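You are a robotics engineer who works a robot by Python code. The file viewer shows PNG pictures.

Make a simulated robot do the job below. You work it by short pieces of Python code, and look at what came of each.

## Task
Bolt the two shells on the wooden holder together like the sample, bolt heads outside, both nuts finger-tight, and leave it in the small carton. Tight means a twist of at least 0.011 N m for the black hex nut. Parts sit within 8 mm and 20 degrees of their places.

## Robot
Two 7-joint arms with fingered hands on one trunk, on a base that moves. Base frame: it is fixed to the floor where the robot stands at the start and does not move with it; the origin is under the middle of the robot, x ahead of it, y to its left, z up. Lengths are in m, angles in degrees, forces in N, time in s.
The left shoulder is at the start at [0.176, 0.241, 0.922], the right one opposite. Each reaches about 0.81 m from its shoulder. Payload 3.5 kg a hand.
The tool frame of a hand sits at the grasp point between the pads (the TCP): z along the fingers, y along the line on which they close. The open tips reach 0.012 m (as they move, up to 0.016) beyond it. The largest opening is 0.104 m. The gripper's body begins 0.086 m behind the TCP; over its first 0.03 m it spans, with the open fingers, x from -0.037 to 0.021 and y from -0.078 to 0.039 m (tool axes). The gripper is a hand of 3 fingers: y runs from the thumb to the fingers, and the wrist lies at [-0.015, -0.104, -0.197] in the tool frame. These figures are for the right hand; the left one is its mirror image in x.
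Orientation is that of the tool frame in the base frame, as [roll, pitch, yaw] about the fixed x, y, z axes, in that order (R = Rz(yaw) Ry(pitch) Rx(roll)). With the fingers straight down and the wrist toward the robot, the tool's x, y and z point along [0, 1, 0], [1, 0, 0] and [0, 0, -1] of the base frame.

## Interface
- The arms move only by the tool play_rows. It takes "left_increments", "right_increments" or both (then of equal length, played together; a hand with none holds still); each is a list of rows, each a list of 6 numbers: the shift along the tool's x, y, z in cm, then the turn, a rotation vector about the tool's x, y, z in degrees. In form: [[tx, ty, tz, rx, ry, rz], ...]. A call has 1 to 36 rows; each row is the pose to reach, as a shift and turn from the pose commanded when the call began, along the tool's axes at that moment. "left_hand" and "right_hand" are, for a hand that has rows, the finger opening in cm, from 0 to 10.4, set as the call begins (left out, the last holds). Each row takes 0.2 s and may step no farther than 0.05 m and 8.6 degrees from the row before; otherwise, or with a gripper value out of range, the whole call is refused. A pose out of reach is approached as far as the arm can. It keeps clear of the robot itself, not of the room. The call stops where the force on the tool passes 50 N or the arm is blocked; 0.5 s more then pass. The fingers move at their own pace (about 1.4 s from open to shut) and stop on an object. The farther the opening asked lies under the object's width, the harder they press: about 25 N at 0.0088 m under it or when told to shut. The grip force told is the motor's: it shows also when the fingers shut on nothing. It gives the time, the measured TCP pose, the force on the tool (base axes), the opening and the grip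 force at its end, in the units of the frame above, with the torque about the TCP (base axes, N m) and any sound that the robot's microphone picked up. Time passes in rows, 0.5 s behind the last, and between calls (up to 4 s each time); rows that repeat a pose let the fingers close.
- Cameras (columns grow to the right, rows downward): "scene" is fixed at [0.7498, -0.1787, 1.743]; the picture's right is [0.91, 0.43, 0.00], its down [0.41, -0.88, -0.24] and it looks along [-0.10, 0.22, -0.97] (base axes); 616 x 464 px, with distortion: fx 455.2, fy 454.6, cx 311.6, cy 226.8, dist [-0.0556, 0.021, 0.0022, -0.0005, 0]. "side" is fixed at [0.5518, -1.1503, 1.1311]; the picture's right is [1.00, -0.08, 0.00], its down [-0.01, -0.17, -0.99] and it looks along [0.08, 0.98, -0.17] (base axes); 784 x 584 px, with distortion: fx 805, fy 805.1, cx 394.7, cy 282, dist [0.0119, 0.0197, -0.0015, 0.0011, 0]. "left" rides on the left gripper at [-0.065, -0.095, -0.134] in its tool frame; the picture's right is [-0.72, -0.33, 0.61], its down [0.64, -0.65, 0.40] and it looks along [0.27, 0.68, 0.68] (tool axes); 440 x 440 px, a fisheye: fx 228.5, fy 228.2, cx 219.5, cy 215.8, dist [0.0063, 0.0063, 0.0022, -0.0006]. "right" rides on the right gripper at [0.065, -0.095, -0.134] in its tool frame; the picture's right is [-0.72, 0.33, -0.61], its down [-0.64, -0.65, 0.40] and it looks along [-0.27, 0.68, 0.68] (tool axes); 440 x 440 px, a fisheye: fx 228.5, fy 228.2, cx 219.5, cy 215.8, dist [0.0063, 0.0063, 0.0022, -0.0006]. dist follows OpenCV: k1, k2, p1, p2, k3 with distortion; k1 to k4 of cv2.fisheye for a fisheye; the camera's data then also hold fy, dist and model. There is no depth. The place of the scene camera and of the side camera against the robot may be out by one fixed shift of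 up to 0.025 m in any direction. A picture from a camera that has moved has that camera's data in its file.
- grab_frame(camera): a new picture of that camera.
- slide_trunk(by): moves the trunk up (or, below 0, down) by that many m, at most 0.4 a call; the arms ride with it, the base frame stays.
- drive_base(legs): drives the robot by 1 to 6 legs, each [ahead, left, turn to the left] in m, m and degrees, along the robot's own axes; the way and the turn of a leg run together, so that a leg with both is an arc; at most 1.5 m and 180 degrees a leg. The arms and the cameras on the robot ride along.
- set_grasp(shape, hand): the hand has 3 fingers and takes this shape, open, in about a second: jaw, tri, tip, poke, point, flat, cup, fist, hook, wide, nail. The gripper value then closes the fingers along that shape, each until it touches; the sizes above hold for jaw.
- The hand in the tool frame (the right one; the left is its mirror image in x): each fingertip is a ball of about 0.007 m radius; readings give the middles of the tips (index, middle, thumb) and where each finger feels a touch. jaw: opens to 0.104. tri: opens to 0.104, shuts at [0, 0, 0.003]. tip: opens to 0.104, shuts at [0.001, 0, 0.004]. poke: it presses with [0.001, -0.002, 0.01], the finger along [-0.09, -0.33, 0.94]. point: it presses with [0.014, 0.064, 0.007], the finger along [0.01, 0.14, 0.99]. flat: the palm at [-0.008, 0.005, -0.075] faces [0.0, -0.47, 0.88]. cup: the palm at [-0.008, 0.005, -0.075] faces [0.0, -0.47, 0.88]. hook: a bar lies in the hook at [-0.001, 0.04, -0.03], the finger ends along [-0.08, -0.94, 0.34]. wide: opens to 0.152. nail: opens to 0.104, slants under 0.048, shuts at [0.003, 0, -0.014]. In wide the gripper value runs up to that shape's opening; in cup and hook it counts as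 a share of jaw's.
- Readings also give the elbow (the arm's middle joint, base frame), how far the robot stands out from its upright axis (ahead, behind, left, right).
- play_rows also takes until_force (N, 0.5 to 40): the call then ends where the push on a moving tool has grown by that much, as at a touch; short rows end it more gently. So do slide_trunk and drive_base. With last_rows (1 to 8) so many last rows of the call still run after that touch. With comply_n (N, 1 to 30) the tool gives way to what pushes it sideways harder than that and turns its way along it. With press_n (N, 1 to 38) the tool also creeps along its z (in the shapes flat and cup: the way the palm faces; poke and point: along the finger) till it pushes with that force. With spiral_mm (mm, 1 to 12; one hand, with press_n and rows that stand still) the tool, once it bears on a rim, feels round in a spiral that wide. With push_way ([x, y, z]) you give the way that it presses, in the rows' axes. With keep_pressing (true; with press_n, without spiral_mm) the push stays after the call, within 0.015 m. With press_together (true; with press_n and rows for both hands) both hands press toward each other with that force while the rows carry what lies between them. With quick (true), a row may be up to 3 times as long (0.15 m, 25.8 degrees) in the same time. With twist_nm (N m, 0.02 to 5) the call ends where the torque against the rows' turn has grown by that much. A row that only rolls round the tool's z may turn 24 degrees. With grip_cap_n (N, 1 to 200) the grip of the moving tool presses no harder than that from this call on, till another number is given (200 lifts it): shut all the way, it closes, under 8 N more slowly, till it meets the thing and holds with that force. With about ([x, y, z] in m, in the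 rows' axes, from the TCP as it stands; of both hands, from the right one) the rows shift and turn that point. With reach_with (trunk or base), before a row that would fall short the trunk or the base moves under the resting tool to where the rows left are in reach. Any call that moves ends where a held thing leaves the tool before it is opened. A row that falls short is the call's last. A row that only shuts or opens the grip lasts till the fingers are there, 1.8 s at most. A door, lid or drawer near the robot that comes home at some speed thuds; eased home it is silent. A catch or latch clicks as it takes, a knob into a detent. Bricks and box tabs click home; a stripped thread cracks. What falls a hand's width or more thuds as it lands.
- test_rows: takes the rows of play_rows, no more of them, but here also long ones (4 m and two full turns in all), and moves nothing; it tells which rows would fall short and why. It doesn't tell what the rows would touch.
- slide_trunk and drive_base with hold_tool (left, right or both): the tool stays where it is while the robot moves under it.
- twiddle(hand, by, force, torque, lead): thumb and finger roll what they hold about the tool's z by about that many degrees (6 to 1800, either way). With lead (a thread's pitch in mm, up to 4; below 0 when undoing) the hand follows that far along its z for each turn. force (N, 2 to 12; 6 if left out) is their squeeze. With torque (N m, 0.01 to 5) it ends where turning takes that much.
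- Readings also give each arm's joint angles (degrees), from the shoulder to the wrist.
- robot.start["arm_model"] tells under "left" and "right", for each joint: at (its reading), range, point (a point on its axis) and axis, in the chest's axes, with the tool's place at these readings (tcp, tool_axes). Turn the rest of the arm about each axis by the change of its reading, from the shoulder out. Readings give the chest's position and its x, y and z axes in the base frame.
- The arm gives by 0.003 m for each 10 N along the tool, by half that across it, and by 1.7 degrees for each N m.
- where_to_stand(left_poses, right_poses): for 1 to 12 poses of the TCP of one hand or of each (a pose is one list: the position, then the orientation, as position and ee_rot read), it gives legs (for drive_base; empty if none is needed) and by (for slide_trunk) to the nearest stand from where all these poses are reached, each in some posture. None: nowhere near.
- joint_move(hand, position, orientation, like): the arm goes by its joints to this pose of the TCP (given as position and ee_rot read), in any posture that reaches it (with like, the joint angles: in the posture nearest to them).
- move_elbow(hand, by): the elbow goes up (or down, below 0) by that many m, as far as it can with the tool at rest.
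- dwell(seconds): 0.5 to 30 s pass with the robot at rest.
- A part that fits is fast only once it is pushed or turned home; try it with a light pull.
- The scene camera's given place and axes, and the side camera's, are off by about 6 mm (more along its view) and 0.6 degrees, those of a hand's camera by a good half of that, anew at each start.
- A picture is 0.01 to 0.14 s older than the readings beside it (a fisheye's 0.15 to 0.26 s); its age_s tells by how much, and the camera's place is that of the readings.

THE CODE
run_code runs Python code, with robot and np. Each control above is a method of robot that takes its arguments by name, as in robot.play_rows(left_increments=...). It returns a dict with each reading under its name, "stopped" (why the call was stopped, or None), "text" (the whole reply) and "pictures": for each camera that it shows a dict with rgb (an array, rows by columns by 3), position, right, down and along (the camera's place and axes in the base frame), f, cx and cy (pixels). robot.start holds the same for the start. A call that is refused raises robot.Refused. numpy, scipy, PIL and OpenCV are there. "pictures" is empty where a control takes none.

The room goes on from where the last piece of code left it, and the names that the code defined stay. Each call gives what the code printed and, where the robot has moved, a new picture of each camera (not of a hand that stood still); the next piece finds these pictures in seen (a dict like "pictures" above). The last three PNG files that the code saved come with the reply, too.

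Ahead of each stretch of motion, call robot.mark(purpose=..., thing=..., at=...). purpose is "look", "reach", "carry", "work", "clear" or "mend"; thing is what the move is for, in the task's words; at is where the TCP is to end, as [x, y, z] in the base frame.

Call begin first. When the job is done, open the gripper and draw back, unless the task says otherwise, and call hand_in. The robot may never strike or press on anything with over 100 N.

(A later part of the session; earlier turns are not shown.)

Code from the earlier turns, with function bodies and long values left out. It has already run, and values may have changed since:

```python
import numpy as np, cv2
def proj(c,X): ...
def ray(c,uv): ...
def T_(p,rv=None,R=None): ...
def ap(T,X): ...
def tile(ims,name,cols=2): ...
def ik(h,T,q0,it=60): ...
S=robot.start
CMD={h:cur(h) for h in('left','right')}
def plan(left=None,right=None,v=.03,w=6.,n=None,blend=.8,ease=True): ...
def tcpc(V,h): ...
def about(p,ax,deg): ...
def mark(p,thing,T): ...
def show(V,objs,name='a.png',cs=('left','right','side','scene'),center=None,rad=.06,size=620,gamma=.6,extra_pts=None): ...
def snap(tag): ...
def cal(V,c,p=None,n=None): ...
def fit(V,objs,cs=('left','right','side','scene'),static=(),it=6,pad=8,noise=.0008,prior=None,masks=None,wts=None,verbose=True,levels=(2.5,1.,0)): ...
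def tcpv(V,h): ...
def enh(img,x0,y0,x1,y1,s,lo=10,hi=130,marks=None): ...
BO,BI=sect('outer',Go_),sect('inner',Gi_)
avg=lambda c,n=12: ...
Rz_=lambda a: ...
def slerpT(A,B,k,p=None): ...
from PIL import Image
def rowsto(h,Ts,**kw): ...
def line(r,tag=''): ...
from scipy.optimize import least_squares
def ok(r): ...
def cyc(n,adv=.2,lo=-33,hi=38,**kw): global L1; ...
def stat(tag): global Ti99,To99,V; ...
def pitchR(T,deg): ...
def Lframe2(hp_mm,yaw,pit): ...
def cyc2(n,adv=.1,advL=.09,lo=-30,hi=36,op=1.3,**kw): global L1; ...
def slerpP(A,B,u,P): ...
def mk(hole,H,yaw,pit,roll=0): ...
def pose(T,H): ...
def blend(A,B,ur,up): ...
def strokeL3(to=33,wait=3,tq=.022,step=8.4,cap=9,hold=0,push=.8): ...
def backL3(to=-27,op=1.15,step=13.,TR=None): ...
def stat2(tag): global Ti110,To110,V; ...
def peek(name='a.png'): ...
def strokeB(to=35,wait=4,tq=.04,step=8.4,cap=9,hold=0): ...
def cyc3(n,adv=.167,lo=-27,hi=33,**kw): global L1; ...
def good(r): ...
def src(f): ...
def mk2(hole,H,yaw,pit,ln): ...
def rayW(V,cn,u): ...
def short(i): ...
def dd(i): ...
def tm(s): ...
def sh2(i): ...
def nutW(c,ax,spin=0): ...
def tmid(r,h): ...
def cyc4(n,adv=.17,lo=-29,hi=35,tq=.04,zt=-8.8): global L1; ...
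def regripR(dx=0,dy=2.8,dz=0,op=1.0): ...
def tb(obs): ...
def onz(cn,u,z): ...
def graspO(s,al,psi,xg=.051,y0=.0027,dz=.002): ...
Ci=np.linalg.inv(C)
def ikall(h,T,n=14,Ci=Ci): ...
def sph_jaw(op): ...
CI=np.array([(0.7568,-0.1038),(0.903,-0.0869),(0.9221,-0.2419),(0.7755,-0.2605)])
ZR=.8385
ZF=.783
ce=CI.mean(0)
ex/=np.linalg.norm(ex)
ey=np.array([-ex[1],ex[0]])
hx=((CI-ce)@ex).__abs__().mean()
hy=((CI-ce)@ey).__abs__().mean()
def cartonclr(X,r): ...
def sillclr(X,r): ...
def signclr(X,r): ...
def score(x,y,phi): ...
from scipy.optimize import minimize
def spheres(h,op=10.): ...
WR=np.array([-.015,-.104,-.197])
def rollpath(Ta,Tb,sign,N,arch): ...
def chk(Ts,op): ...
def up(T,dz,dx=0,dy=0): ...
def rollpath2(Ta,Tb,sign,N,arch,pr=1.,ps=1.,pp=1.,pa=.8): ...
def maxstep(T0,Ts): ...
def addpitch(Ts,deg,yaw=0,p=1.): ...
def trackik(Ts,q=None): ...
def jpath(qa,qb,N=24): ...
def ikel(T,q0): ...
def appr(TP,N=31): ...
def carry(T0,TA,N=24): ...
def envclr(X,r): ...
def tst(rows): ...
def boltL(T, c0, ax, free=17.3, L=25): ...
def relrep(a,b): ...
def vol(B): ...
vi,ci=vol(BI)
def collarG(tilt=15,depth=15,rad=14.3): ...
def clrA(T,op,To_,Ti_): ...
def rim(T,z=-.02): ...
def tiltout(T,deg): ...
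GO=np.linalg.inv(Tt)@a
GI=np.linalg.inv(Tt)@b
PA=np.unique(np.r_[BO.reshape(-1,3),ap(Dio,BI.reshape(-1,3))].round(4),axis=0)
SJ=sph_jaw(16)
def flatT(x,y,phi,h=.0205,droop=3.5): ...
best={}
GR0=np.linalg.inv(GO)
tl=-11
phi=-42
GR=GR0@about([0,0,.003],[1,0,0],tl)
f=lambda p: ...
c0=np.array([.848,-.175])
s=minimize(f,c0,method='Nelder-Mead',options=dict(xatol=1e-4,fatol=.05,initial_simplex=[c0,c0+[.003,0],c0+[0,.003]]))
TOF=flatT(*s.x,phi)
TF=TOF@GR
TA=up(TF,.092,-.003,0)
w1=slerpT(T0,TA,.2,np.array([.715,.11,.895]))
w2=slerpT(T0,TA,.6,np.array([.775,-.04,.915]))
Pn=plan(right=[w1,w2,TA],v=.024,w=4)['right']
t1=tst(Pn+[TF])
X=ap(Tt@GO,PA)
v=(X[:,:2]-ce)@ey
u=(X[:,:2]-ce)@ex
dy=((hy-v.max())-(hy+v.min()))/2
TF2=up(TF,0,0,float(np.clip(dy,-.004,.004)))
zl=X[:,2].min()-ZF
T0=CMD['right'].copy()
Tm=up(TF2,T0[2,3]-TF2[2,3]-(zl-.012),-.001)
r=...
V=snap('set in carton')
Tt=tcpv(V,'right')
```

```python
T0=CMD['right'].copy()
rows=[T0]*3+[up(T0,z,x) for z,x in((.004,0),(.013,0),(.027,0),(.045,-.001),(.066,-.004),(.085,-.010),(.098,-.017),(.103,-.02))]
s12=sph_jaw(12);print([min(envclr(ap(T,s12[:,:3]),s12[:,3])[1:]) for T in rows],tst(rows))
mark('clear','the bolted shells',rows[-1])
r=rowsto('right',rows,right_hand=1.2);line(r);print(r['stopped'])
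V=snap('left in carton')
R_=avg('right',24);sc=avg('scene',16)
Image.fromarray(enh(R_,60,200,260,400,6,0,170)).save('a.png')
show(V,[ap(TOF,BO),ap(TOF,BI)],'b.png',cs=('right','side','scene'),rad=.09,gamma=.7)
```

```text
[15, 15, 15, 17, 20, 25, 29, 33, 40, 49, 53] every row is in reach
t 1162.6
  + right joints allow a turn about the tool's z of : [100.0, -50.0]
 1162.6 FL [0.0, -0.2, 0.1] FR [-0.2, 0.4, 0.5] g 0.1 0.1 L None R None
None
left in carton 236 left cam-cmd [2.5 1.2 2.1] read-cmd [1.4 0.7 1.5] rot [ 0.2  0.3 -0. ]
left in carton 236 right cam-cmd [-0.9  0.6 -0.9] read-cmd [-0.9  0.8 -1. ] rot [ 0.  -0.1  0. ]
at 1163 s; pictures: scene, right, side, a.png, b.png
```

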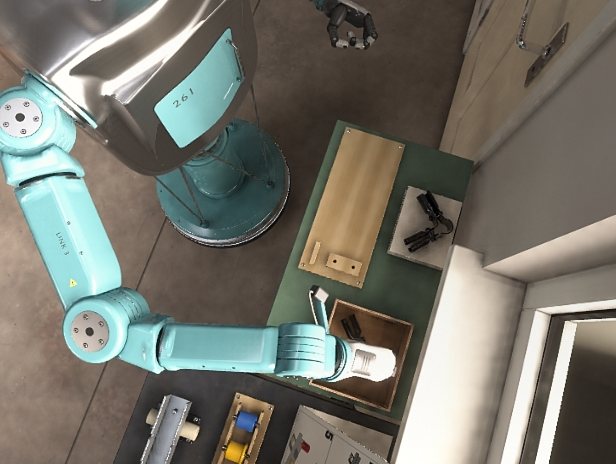

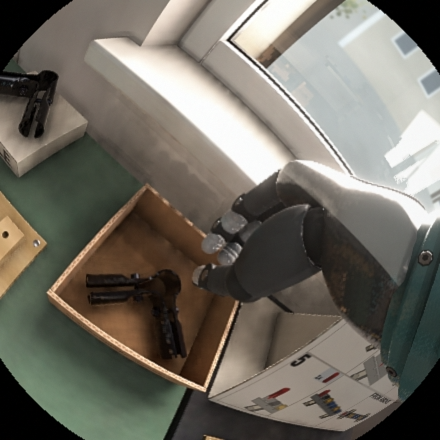

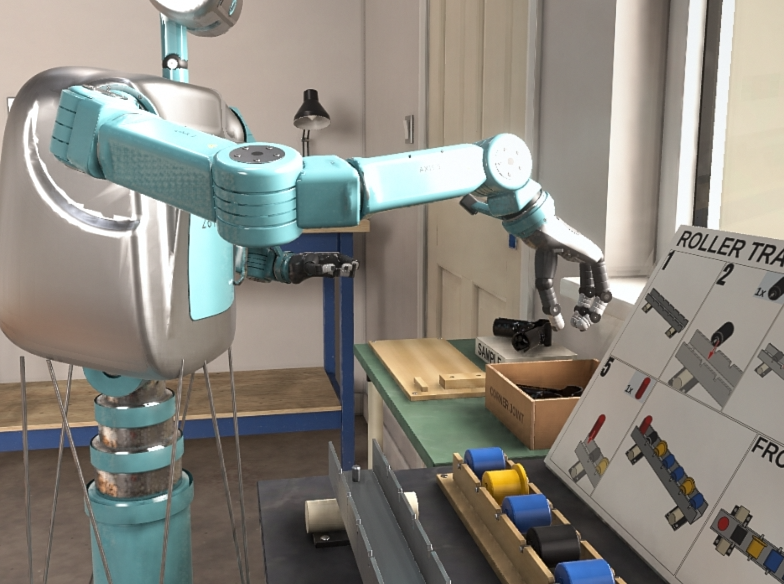

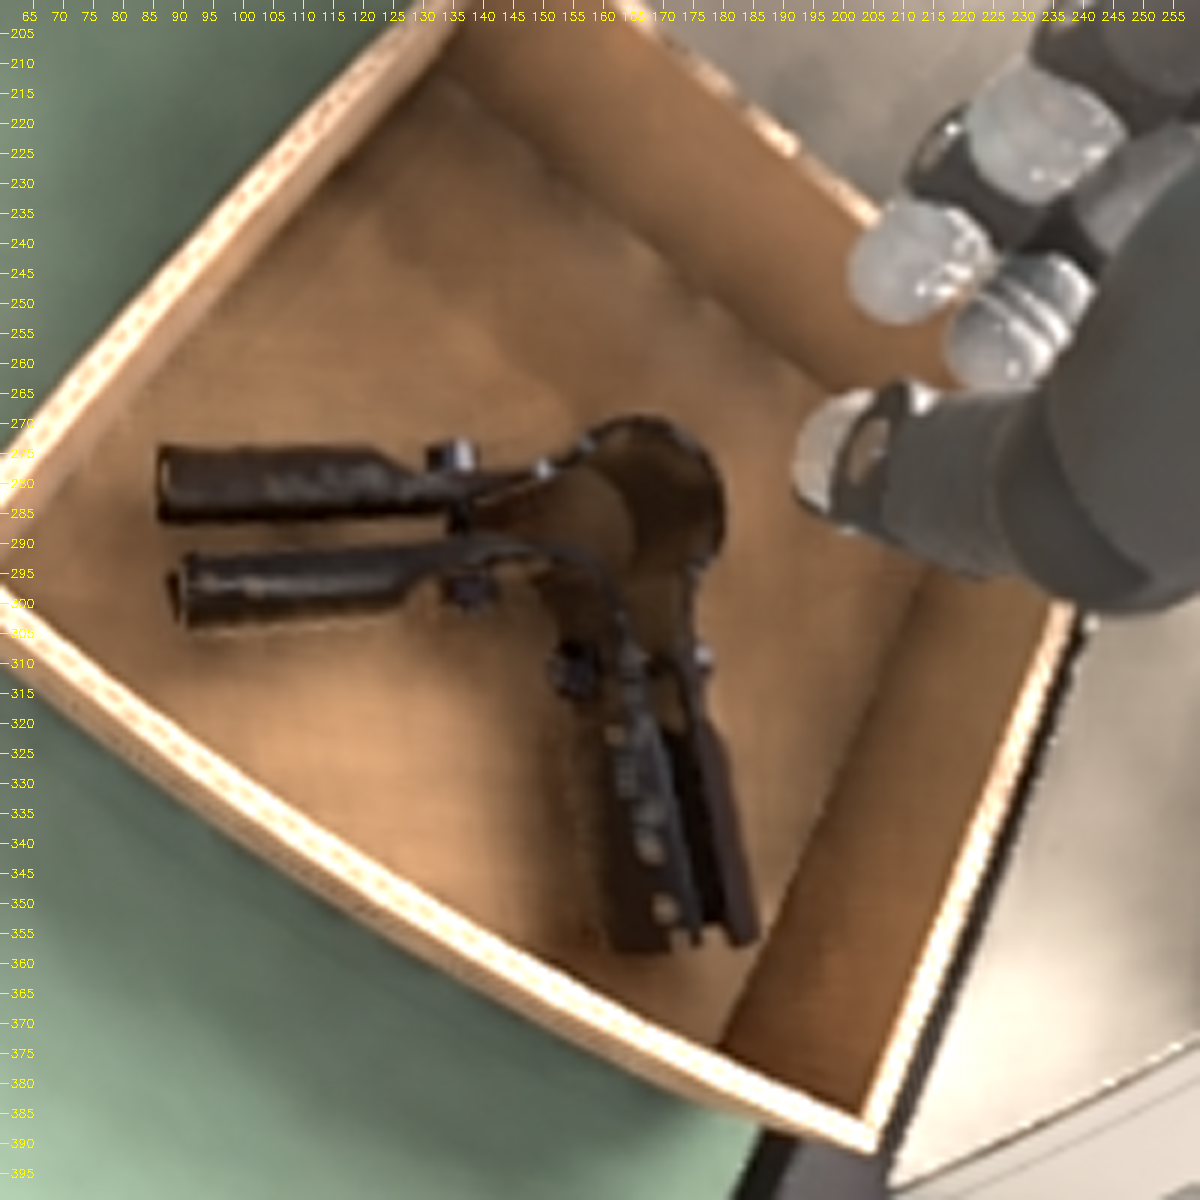

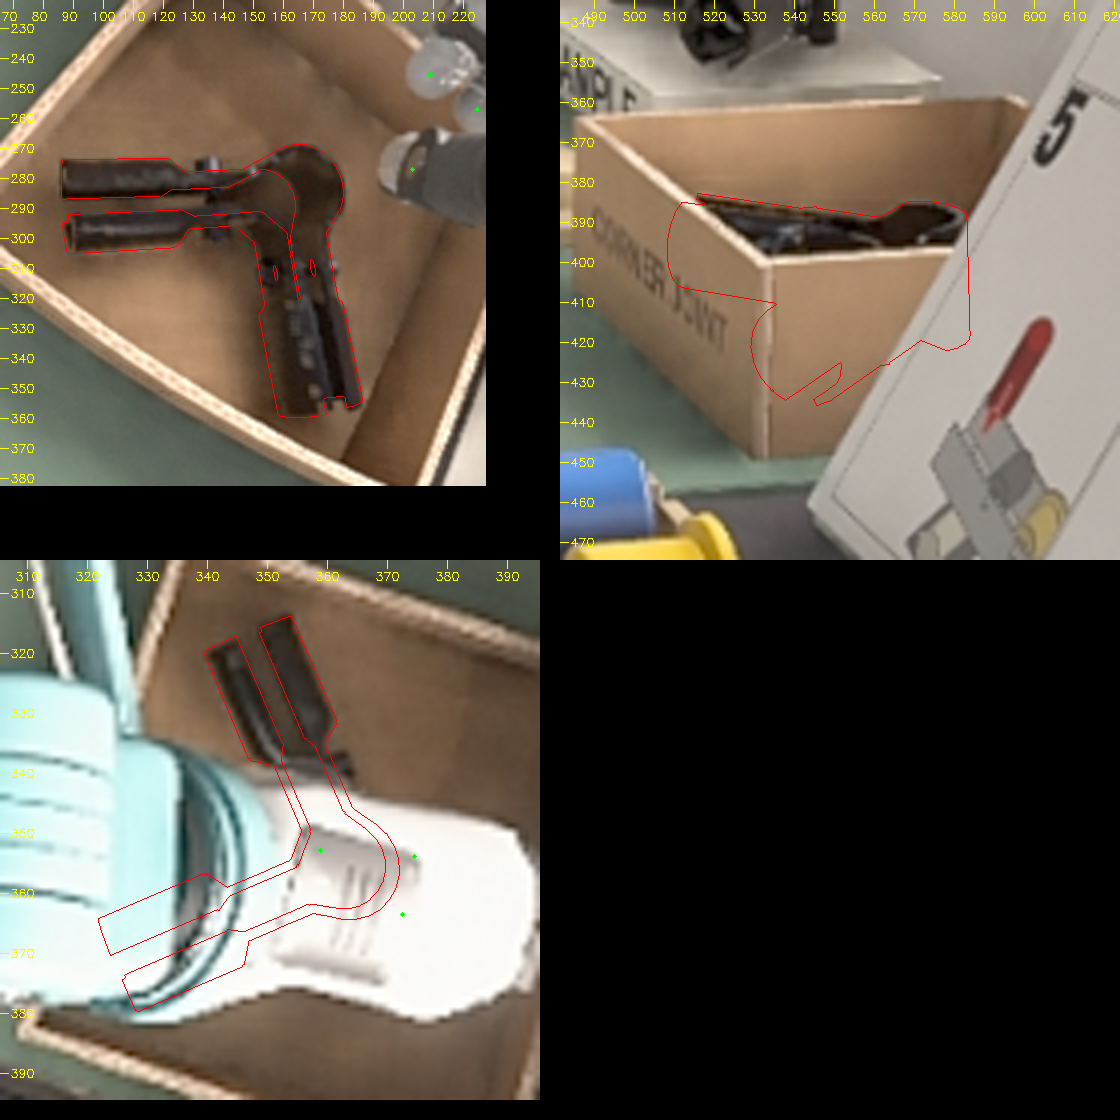

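```python
Vh=V;Vh['right']['rgb']=Vh['right']['rgb'];Rfin=R_.copy()
T0=CMD['right'].copy();TE=T_([.66,-.19,.96],R=T0[:3,:3])
Pn=plan(right=[up(T0,.02,-.05),TE],v=.03)['right'];s80=sph_jaw(80)
print([min(envclr(ap(T,s80[:,:3]),s80[:,3])) for T in Pn]);t1=tst(Pn);print(t1)
if 'every row' in t1:
    mark('clear','the bolted shells',TE)
    r=rowsto('right',Pn,right_hand=7);line(r)
V=snap('final')
sc=avg('scene',24)
ah,bh=fit(Vh,[(BO,TOF),(BI,TOF@T_([-.002,.001,.002],[0,0,0]))],cs=('right',),prior=[.05,.05,.3,.3,.3,.03]+[.03,.03,.2,.2,.2,.03],levels=(1,.5,0));relrep(ah,bh)
a,b=fit(V,[(BO,ah),(BI,bh)],cs=('right','scene'),prior=[.05,.05,.15,.15,.15,.03]+[.03,.03,.1,.1,.1,.03],levels=(1,.5,0));relrep(a,b);print(a.round(3))
show(V,[ap(a,BO),ap(b,BI)],'b.png',cs=('right','side','scene'),rad=.09,gamma=.7)
tile([enh(sc,305,295,420,415,7,0,200),enh(sc,385,175,470,260,9,0,220)],'a.png',2)
```

```text
[39, 59, 84, 98, 98, 101, 108, 117, 123]
every row is in reach
t 1164.8
  + right joints allow a turn about the tool's z of : [140.0, -190.0]
 1164.8 FL [0.2, -0.1, 0.5] FR [-1.0, 0.9, 0.1] g 0.1 0.1 L None R None
final 237 left cam-cmd [2.5 1.2 2.1] read-cmd [1.4 0.7 1.4] rot [ 0.2  0.3 -0. ]
final 237 right cam-cmd [ 0.3 -0.7 -1.8] read-cmd [ 0.1 -1.1 -2.3] rot [-0.   0.1 -0.1]
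fit 186.0 moved [ 0.1 -1.6 -0.1  0.6  0.1  0.7  1.9 -2.8 -0.4  0.2  0.5  4.8] cam offs [ 0.  -0.1 -0.3]
inner in outer [-2.3 -2.3  1.9] [-0.4  0.5  4.7]
   bolt 2 hole to hole [ -1.8 -15.3   1.7] angle 9.1
   bolt 1 hole to hole [15.4 -1.6  2. ] angle 9.5
fit 583.1 moved [ 1.5  0.2  1.5  1.1  1.7 -0.2 -2.7 -0.  -1.6 16.1 10.7 -0.9] cam offs [0.1 0.2 0.3]
inner in outer [-5.  -4.  10.3] [16.3 11.6  4. ]
   bolt 2 hole to hole [ -5.4 -16.2   2.7] angle 20.4
   bolt 1 hole to hole [11.3 -2.1  0.7] angle 11.0
[[-0.737  0.676  0.013  0.845]
 [ 0.676  0.737  0.004 -0.176]
 [-0.007  0.011 -1.     0.801]
 [ 0.     0.     0.     1.   ]]
at 1165 s; pictures: scene, right, side, b.png, a.png
```

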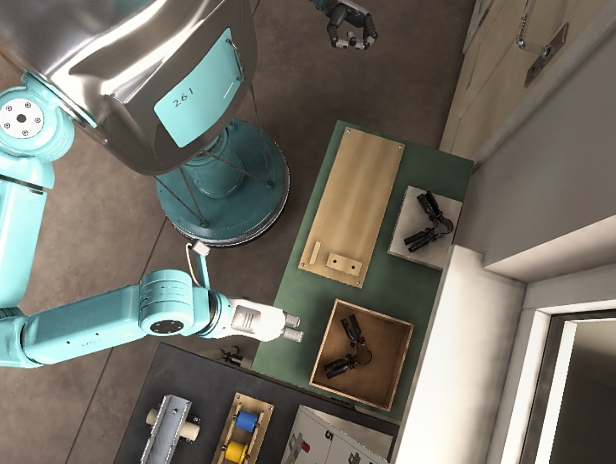

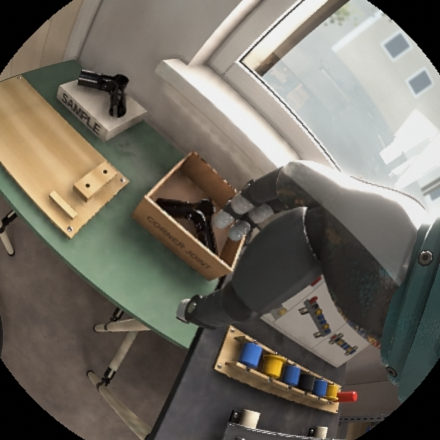

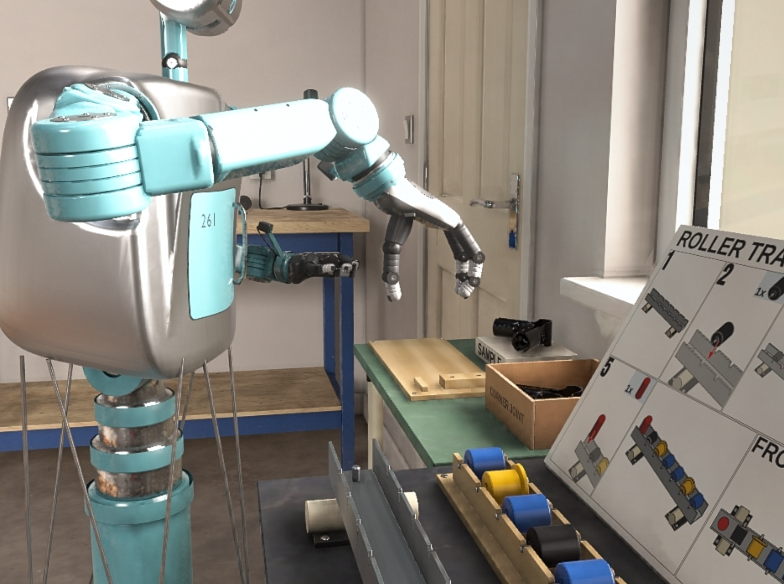

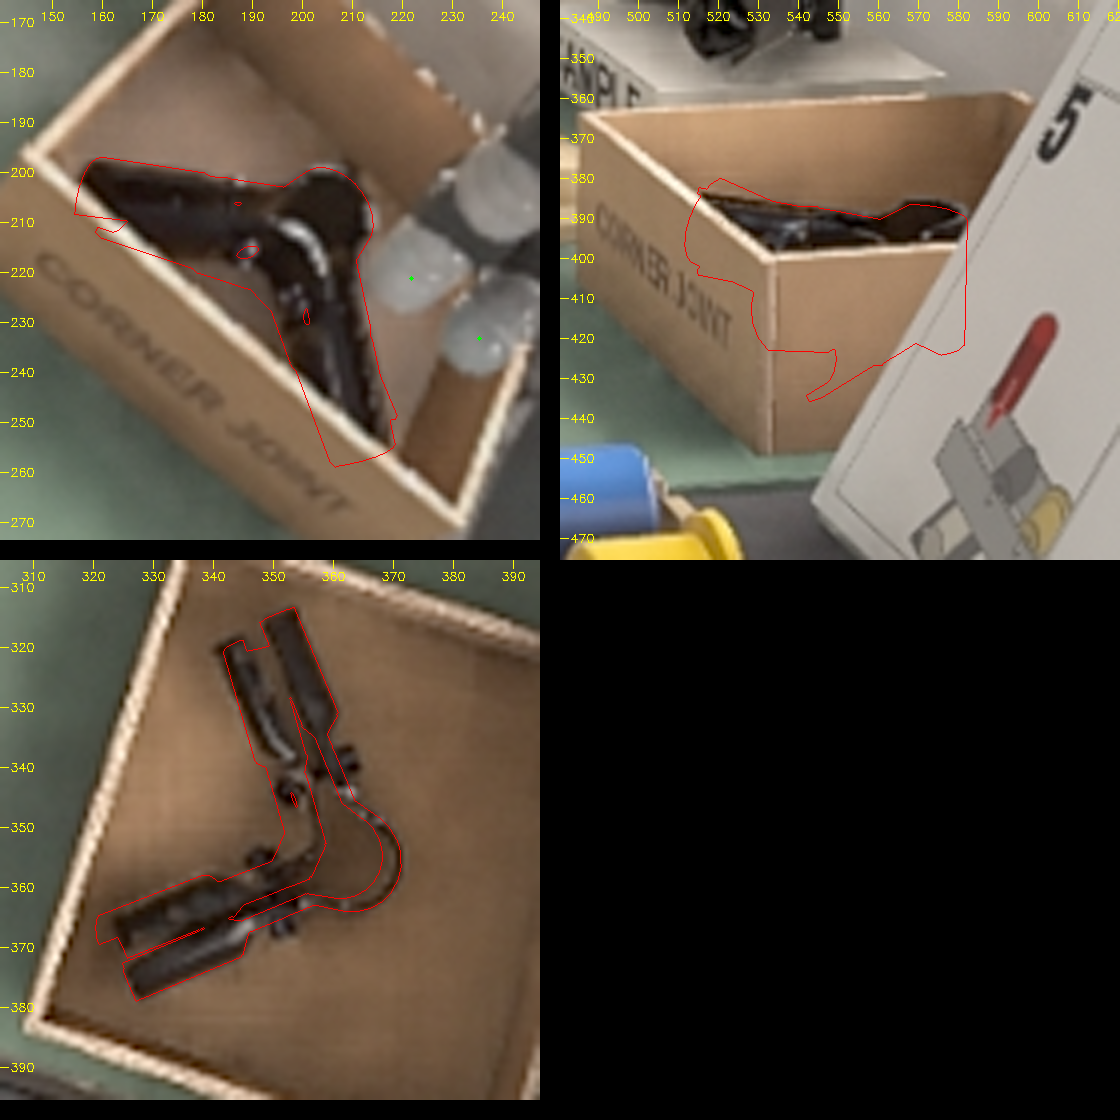

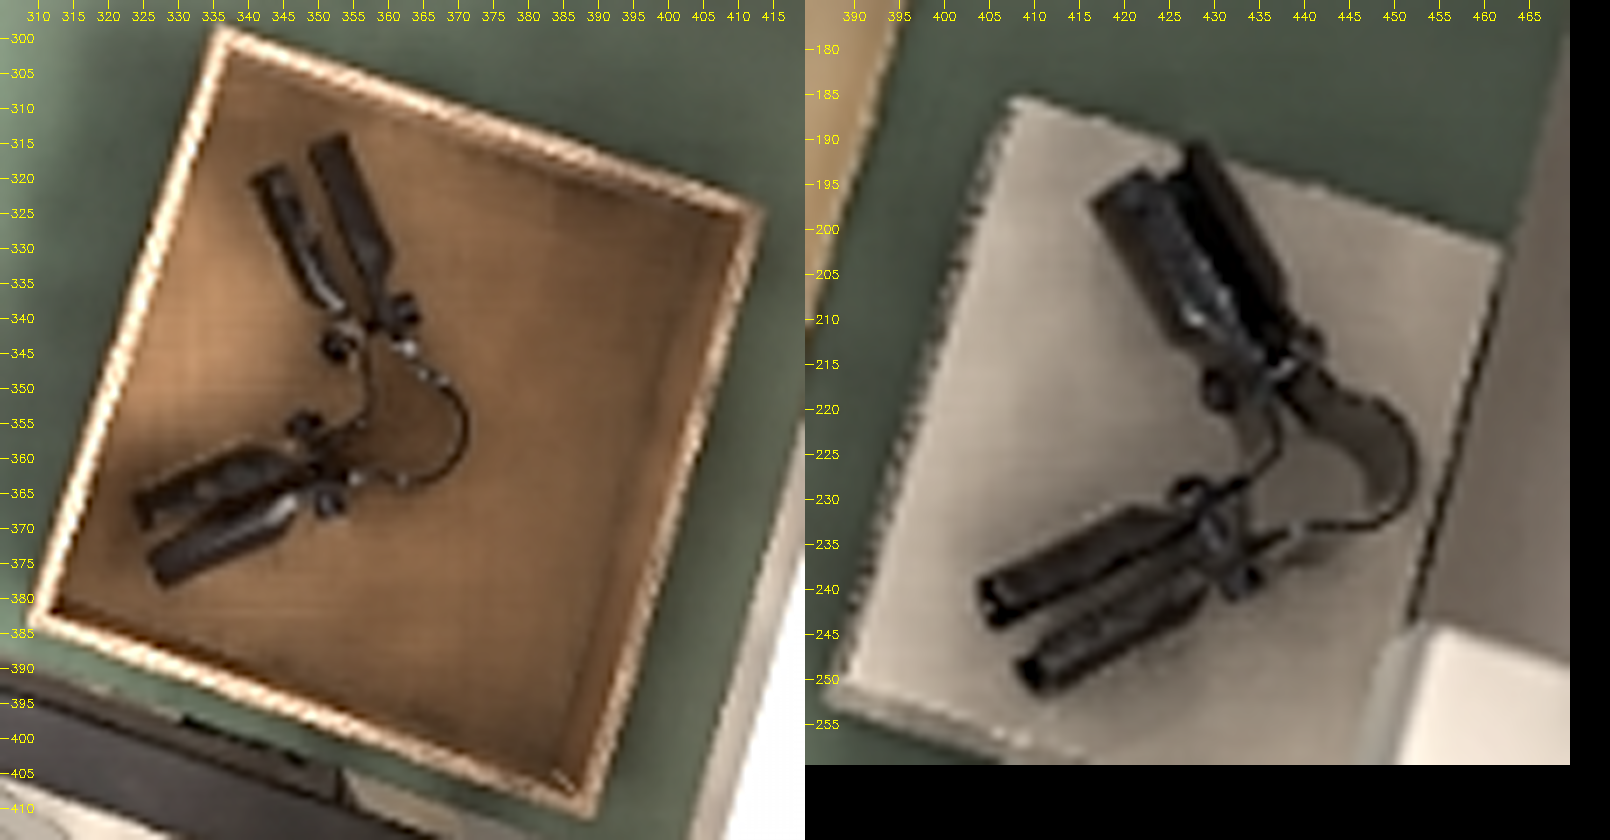

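```python
cs_=cal(V,'scene');ch=cal(Vh,'right');ch=cal(Vh,'right',None,np.zeros(3))
# marked points: (camera, pixel, model point in mm)
ptsO=[(cs_,(353.8,313.5),(81.3,16.2,0)),(cs_,(328,378.6),(-16.2,-81.3,0)),(cs_,(348.5,315.5),(81.3,4.6,0)),(cs_,(325.5,373.8),(-4.6,-81.3,0)),(cs_,(371.5,356),(-11.4,11.4,-10)),
      (ch,(85.5,273.5),(81.3,15.5,-4)),(ch,(85.7,286.7),(81.3,4.6,-13.5)),(ch,(185.7,356),(-5.4,-81.3,-15.3))]
ptsI=[(cs_,(340.4,320),(81.8,-15.8,0)),(cs_,(345.3,317.7),(81.8,-4,0)),(cs_,(323.5,365.3),(15.8,-81.8,0)),(cs_,(325.3,370),(4,-81.8,0)),
      (ch,(90.5,291.7),(81.8,-4,-13.5)),(ch,(90.5,304.2),(81.8,-15,-5)),(ch,(176.3,356),(4.4,-81.8,-14.2))]
def pl(x,h,dr):return flatT(x[0]/1000,x[1]/1000,x[2],h,dr)
def res(x):
    o=[]
    for P,T in((ptsO,pl(x[:3],.0195,3.5)),(ptsI,pl(x[3:6],.0152,0))):
        for c,u,m in P:
            X=ap(T,np.array(m)/1000+0.)+(np.r_[x[6:8]/1000,0] if c is cs_ else 0);o+=list((proj(c,X)[0]-u)*np.linalg.norm(X-c['position'])/c['f']*1000)
    return np.array(o)
s=least_squares(res,np.array([846.6,-175,-42,846.6,-175,-42,0,0.]));print(s.x.round(1),'rms mm',np.sqrt((s.fun**2).mean()).round(2))
a,b=pl(s.x[:3],.0195,3.5),pl(s.x[3:6],.0152,0);relrep(a,b)
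D=np.linalg.inv(a)@b;print('inner centre off by',((ap(D,ci)-ci)*1000).round(1))
def bp(c,u,z):
    o,d=ray(c,np.array(u,float));return o+d*(z-o[2])/d[2]
for nm,hd,nt,ax in(('bolt 2',(362.3,338.8),(352.8,344.3),[0,-1.,0]),('bolt 1',(351.7,366.3),(348.3,355.5),[1.,0,0])):
    H_=ap(np.linalg.inv(a),bp(cs_,hd,.802)-np.r_[s.x[6:8]/1000,0])*1000;N_=ap(np.linalg.inv(a),bp(cs_,nt,.799)-np.r_[s.x[6:8]/1000,0])*1000;d=N_-H_
    print(nm,'head',H_.round(1),'nut',N_.round(1),'angle',np.degrees(np.arccos(d@ax/np.linalg.norm(d))).round(1))
X=ap(a,BO.reshape(-1,3));Y=ap(b,BI.reshape(-1,3));X=np.r_[X,Y];print('inside carton by',np.round([hx-abs((X[:,:2]-ce)@ex).max(),hy-abs((X[:,:2]-ce)@ey).max(),ZR-X[:,2].max()],4)*1000)
st=robot.start['pictures']['scene']['rgb']
tile([enh(st,200,100,480,464,3,0,255),enh(sc,200,100,480,464,3,0,255)],'a.png',2)
show(Vh,[ap(a,BO),ap(b,BI)],'b.png',cs=('right','side'),rad=.08,gamma=.7)
```

```text
[ 845.9 -175.2  -41.   849.2 -175.9  -41.    -0.5    1.9] rms mm 1.25
inner in outer [-2.7  1.5  4.5] [ 2.5  2.5 -0. ]
   bolt 2 hole to hole [ -2.7 -13.8   2.9] angle 16.2
   bolt 1 hole to hole [12.6  1.5  2.9] angle 14.7
inner centre off by [-2.8  1.5  2. ]
bolt 2 head [27.6 11.2 -0.2] nut [ 25.4 -10.5   2. ] angle 8.0
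bolt 1 head [-12.1 -30.1  -0.3] nut [  9.3 -27.7   1.9] angle 8.7
inside carton by [11.9  9.3 15. ]
at 1165 s; pictures: a.png, b.png
```

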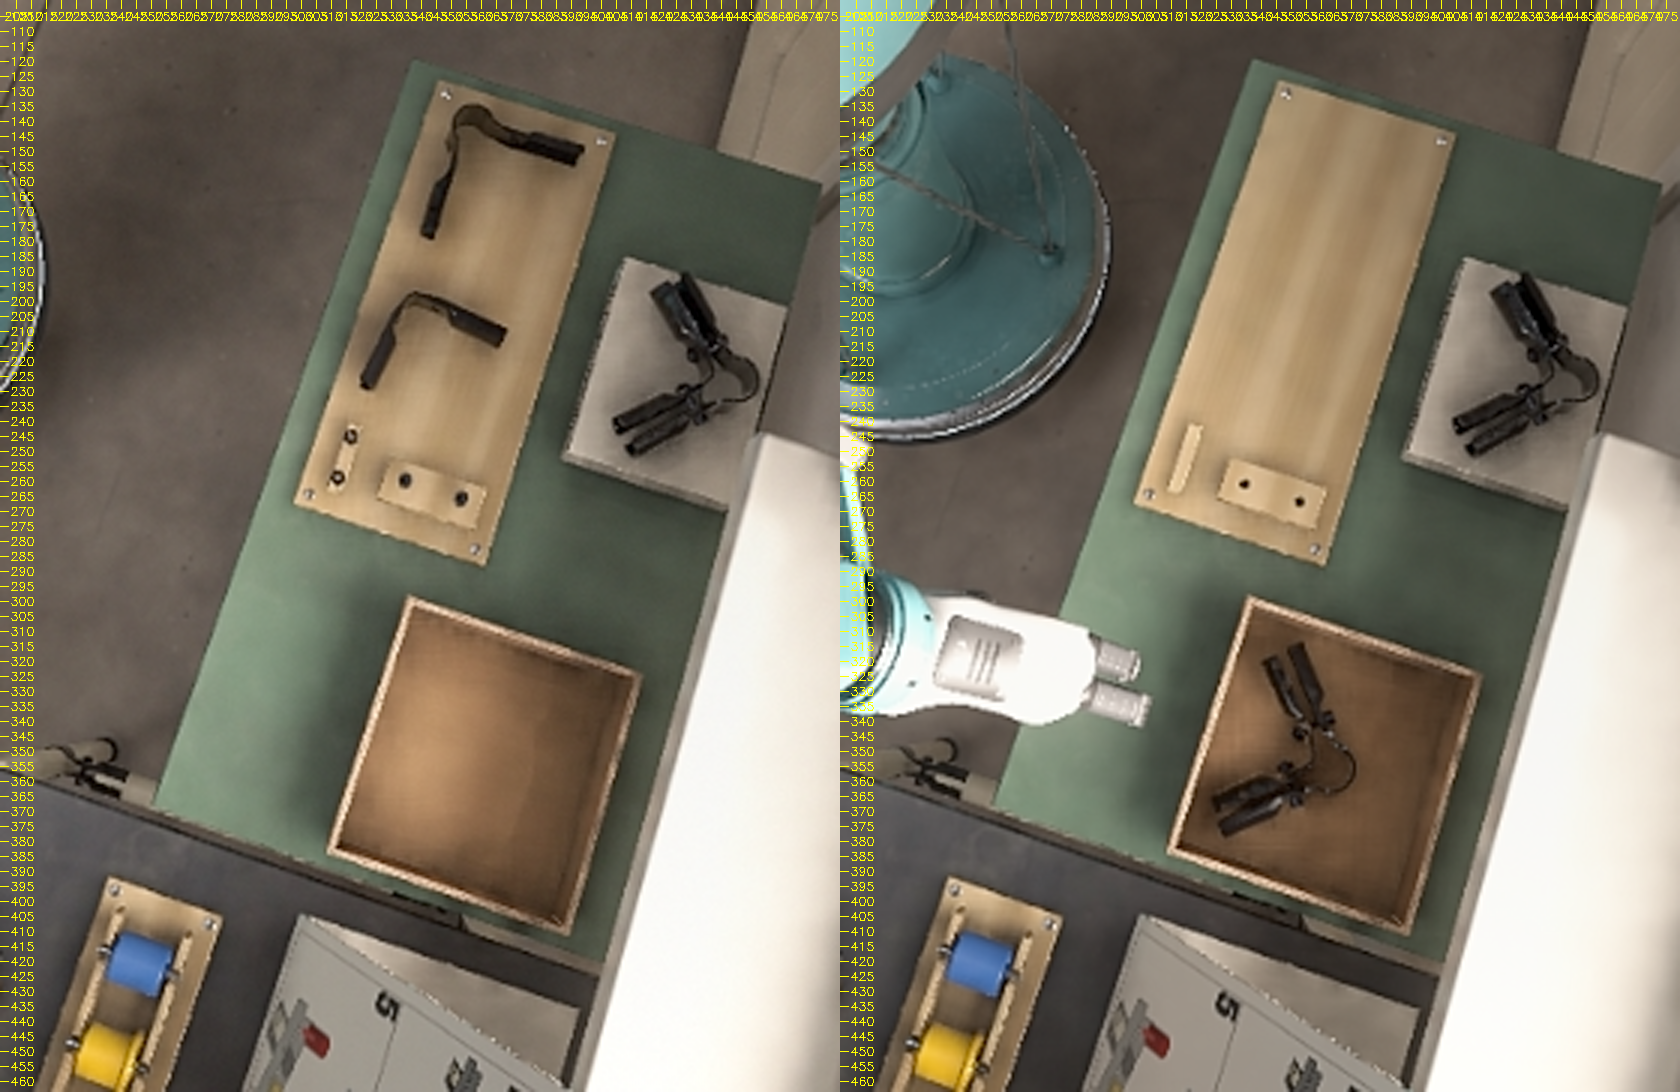

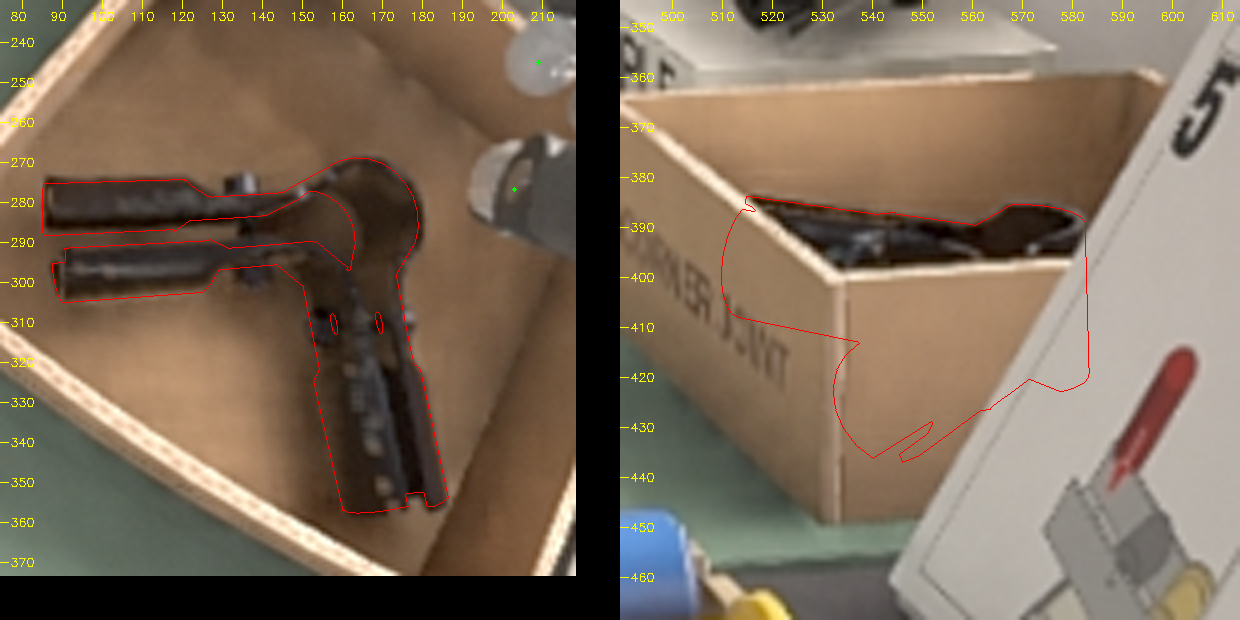

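```python
from PIL import Image
import numpy as np
outs=[]
for cam in ["scene","side","right"]:
    r=robot.grab_frame(camera=cam)
    p=r["pictures"][cam]
    im=Image.fromarray(p["rgb"])
    im=im.resize((im.width*2,im.height*2),Image.LANCZOS)
    im.save(f"/tmp/final_{cam}.png")
    print(cam, p["rgb"].shape)
print(r["text"][:800])
```

```text
scene (464, 616, 3)
side (584, 784, 3)
right (440, 440, 3)
taken
at 1165 s; pictures: final_scene.png, final_side.png, final_right.png
```

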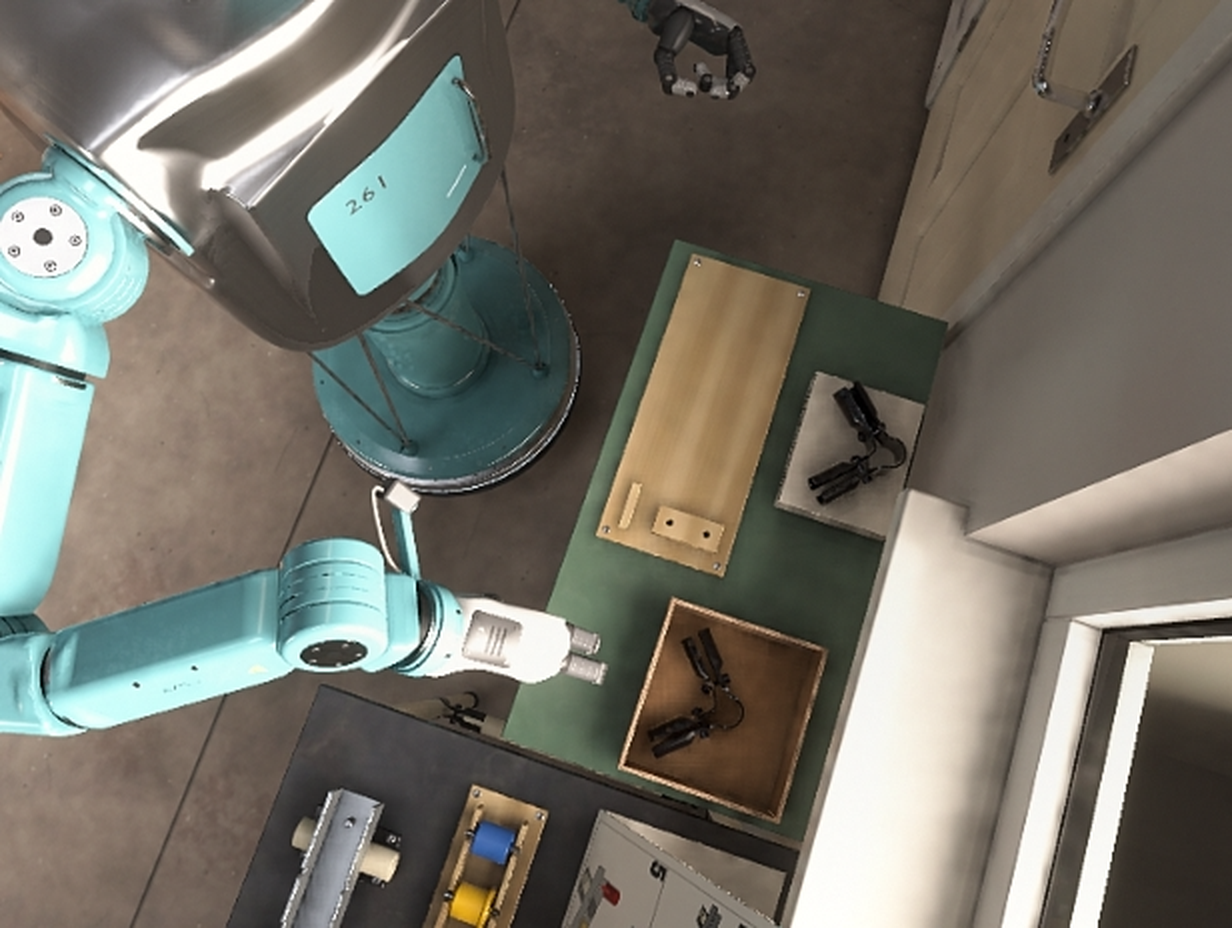

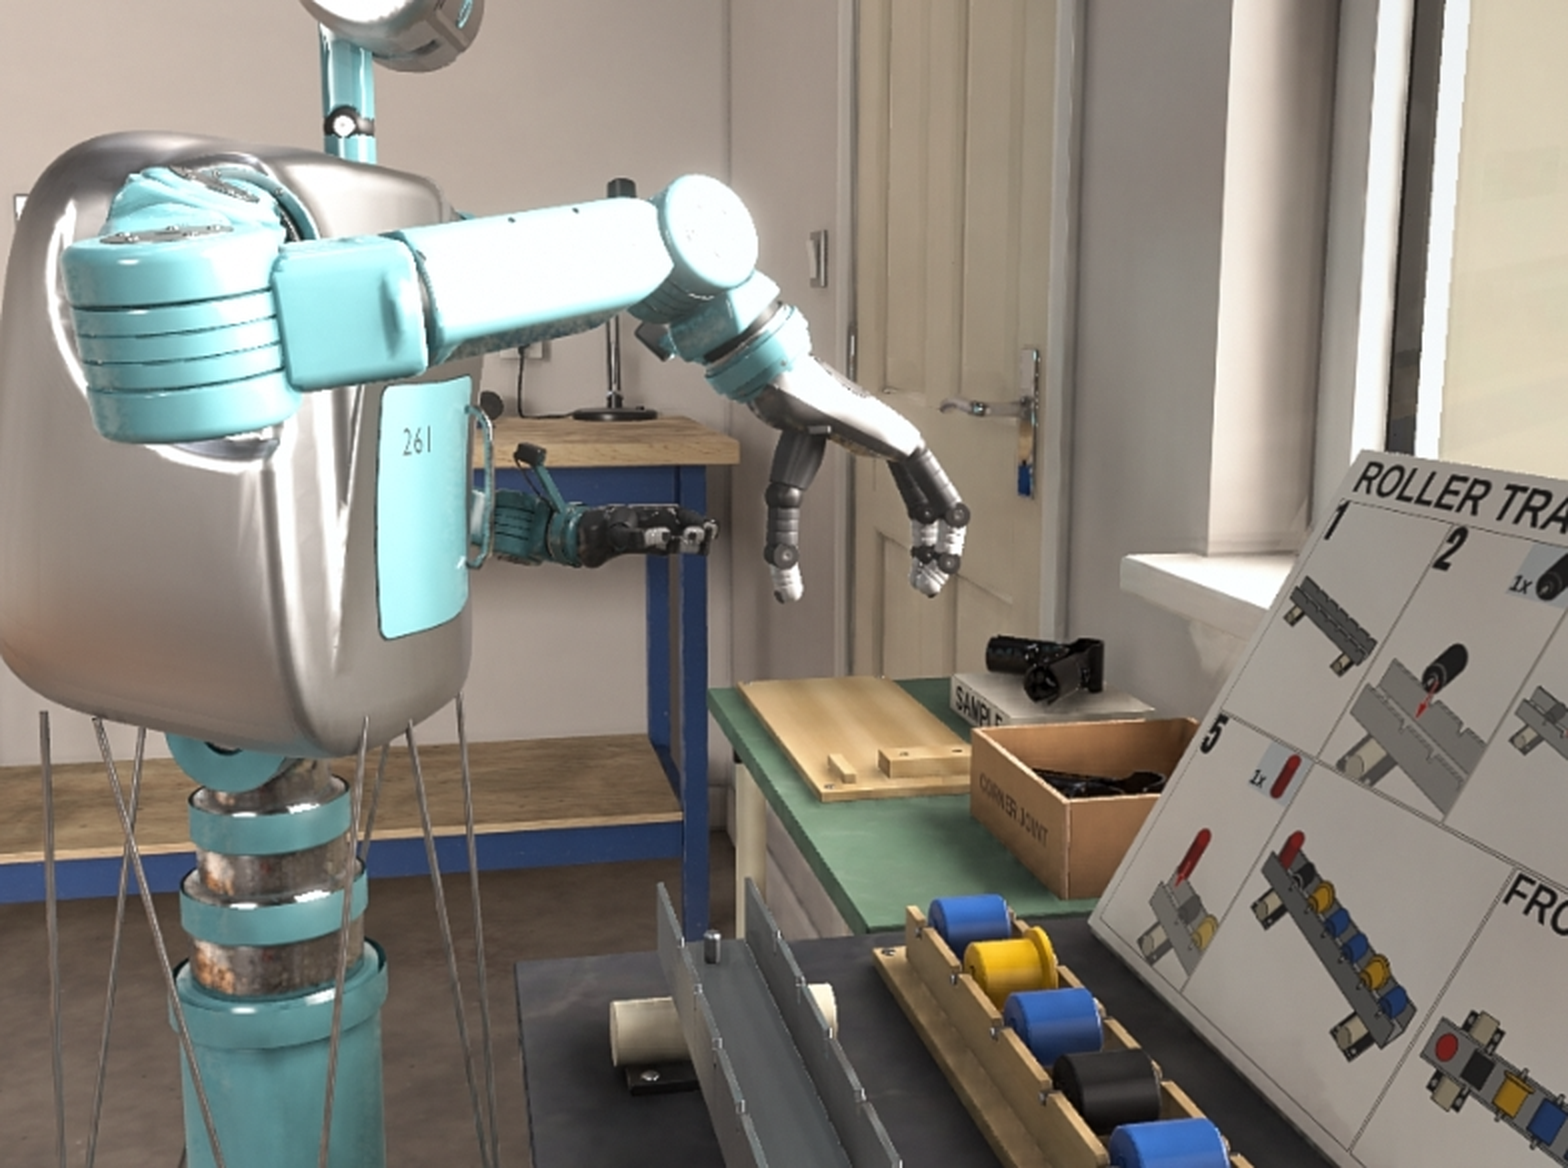

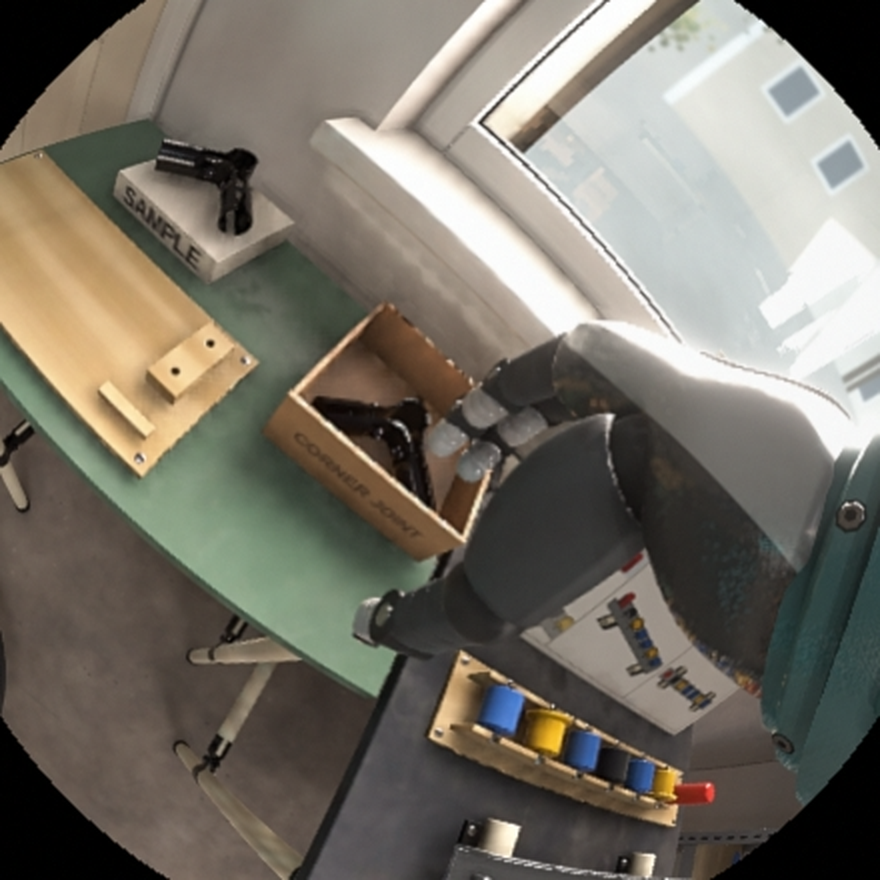

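Request:
hand_in()

```text
Handed in.
```

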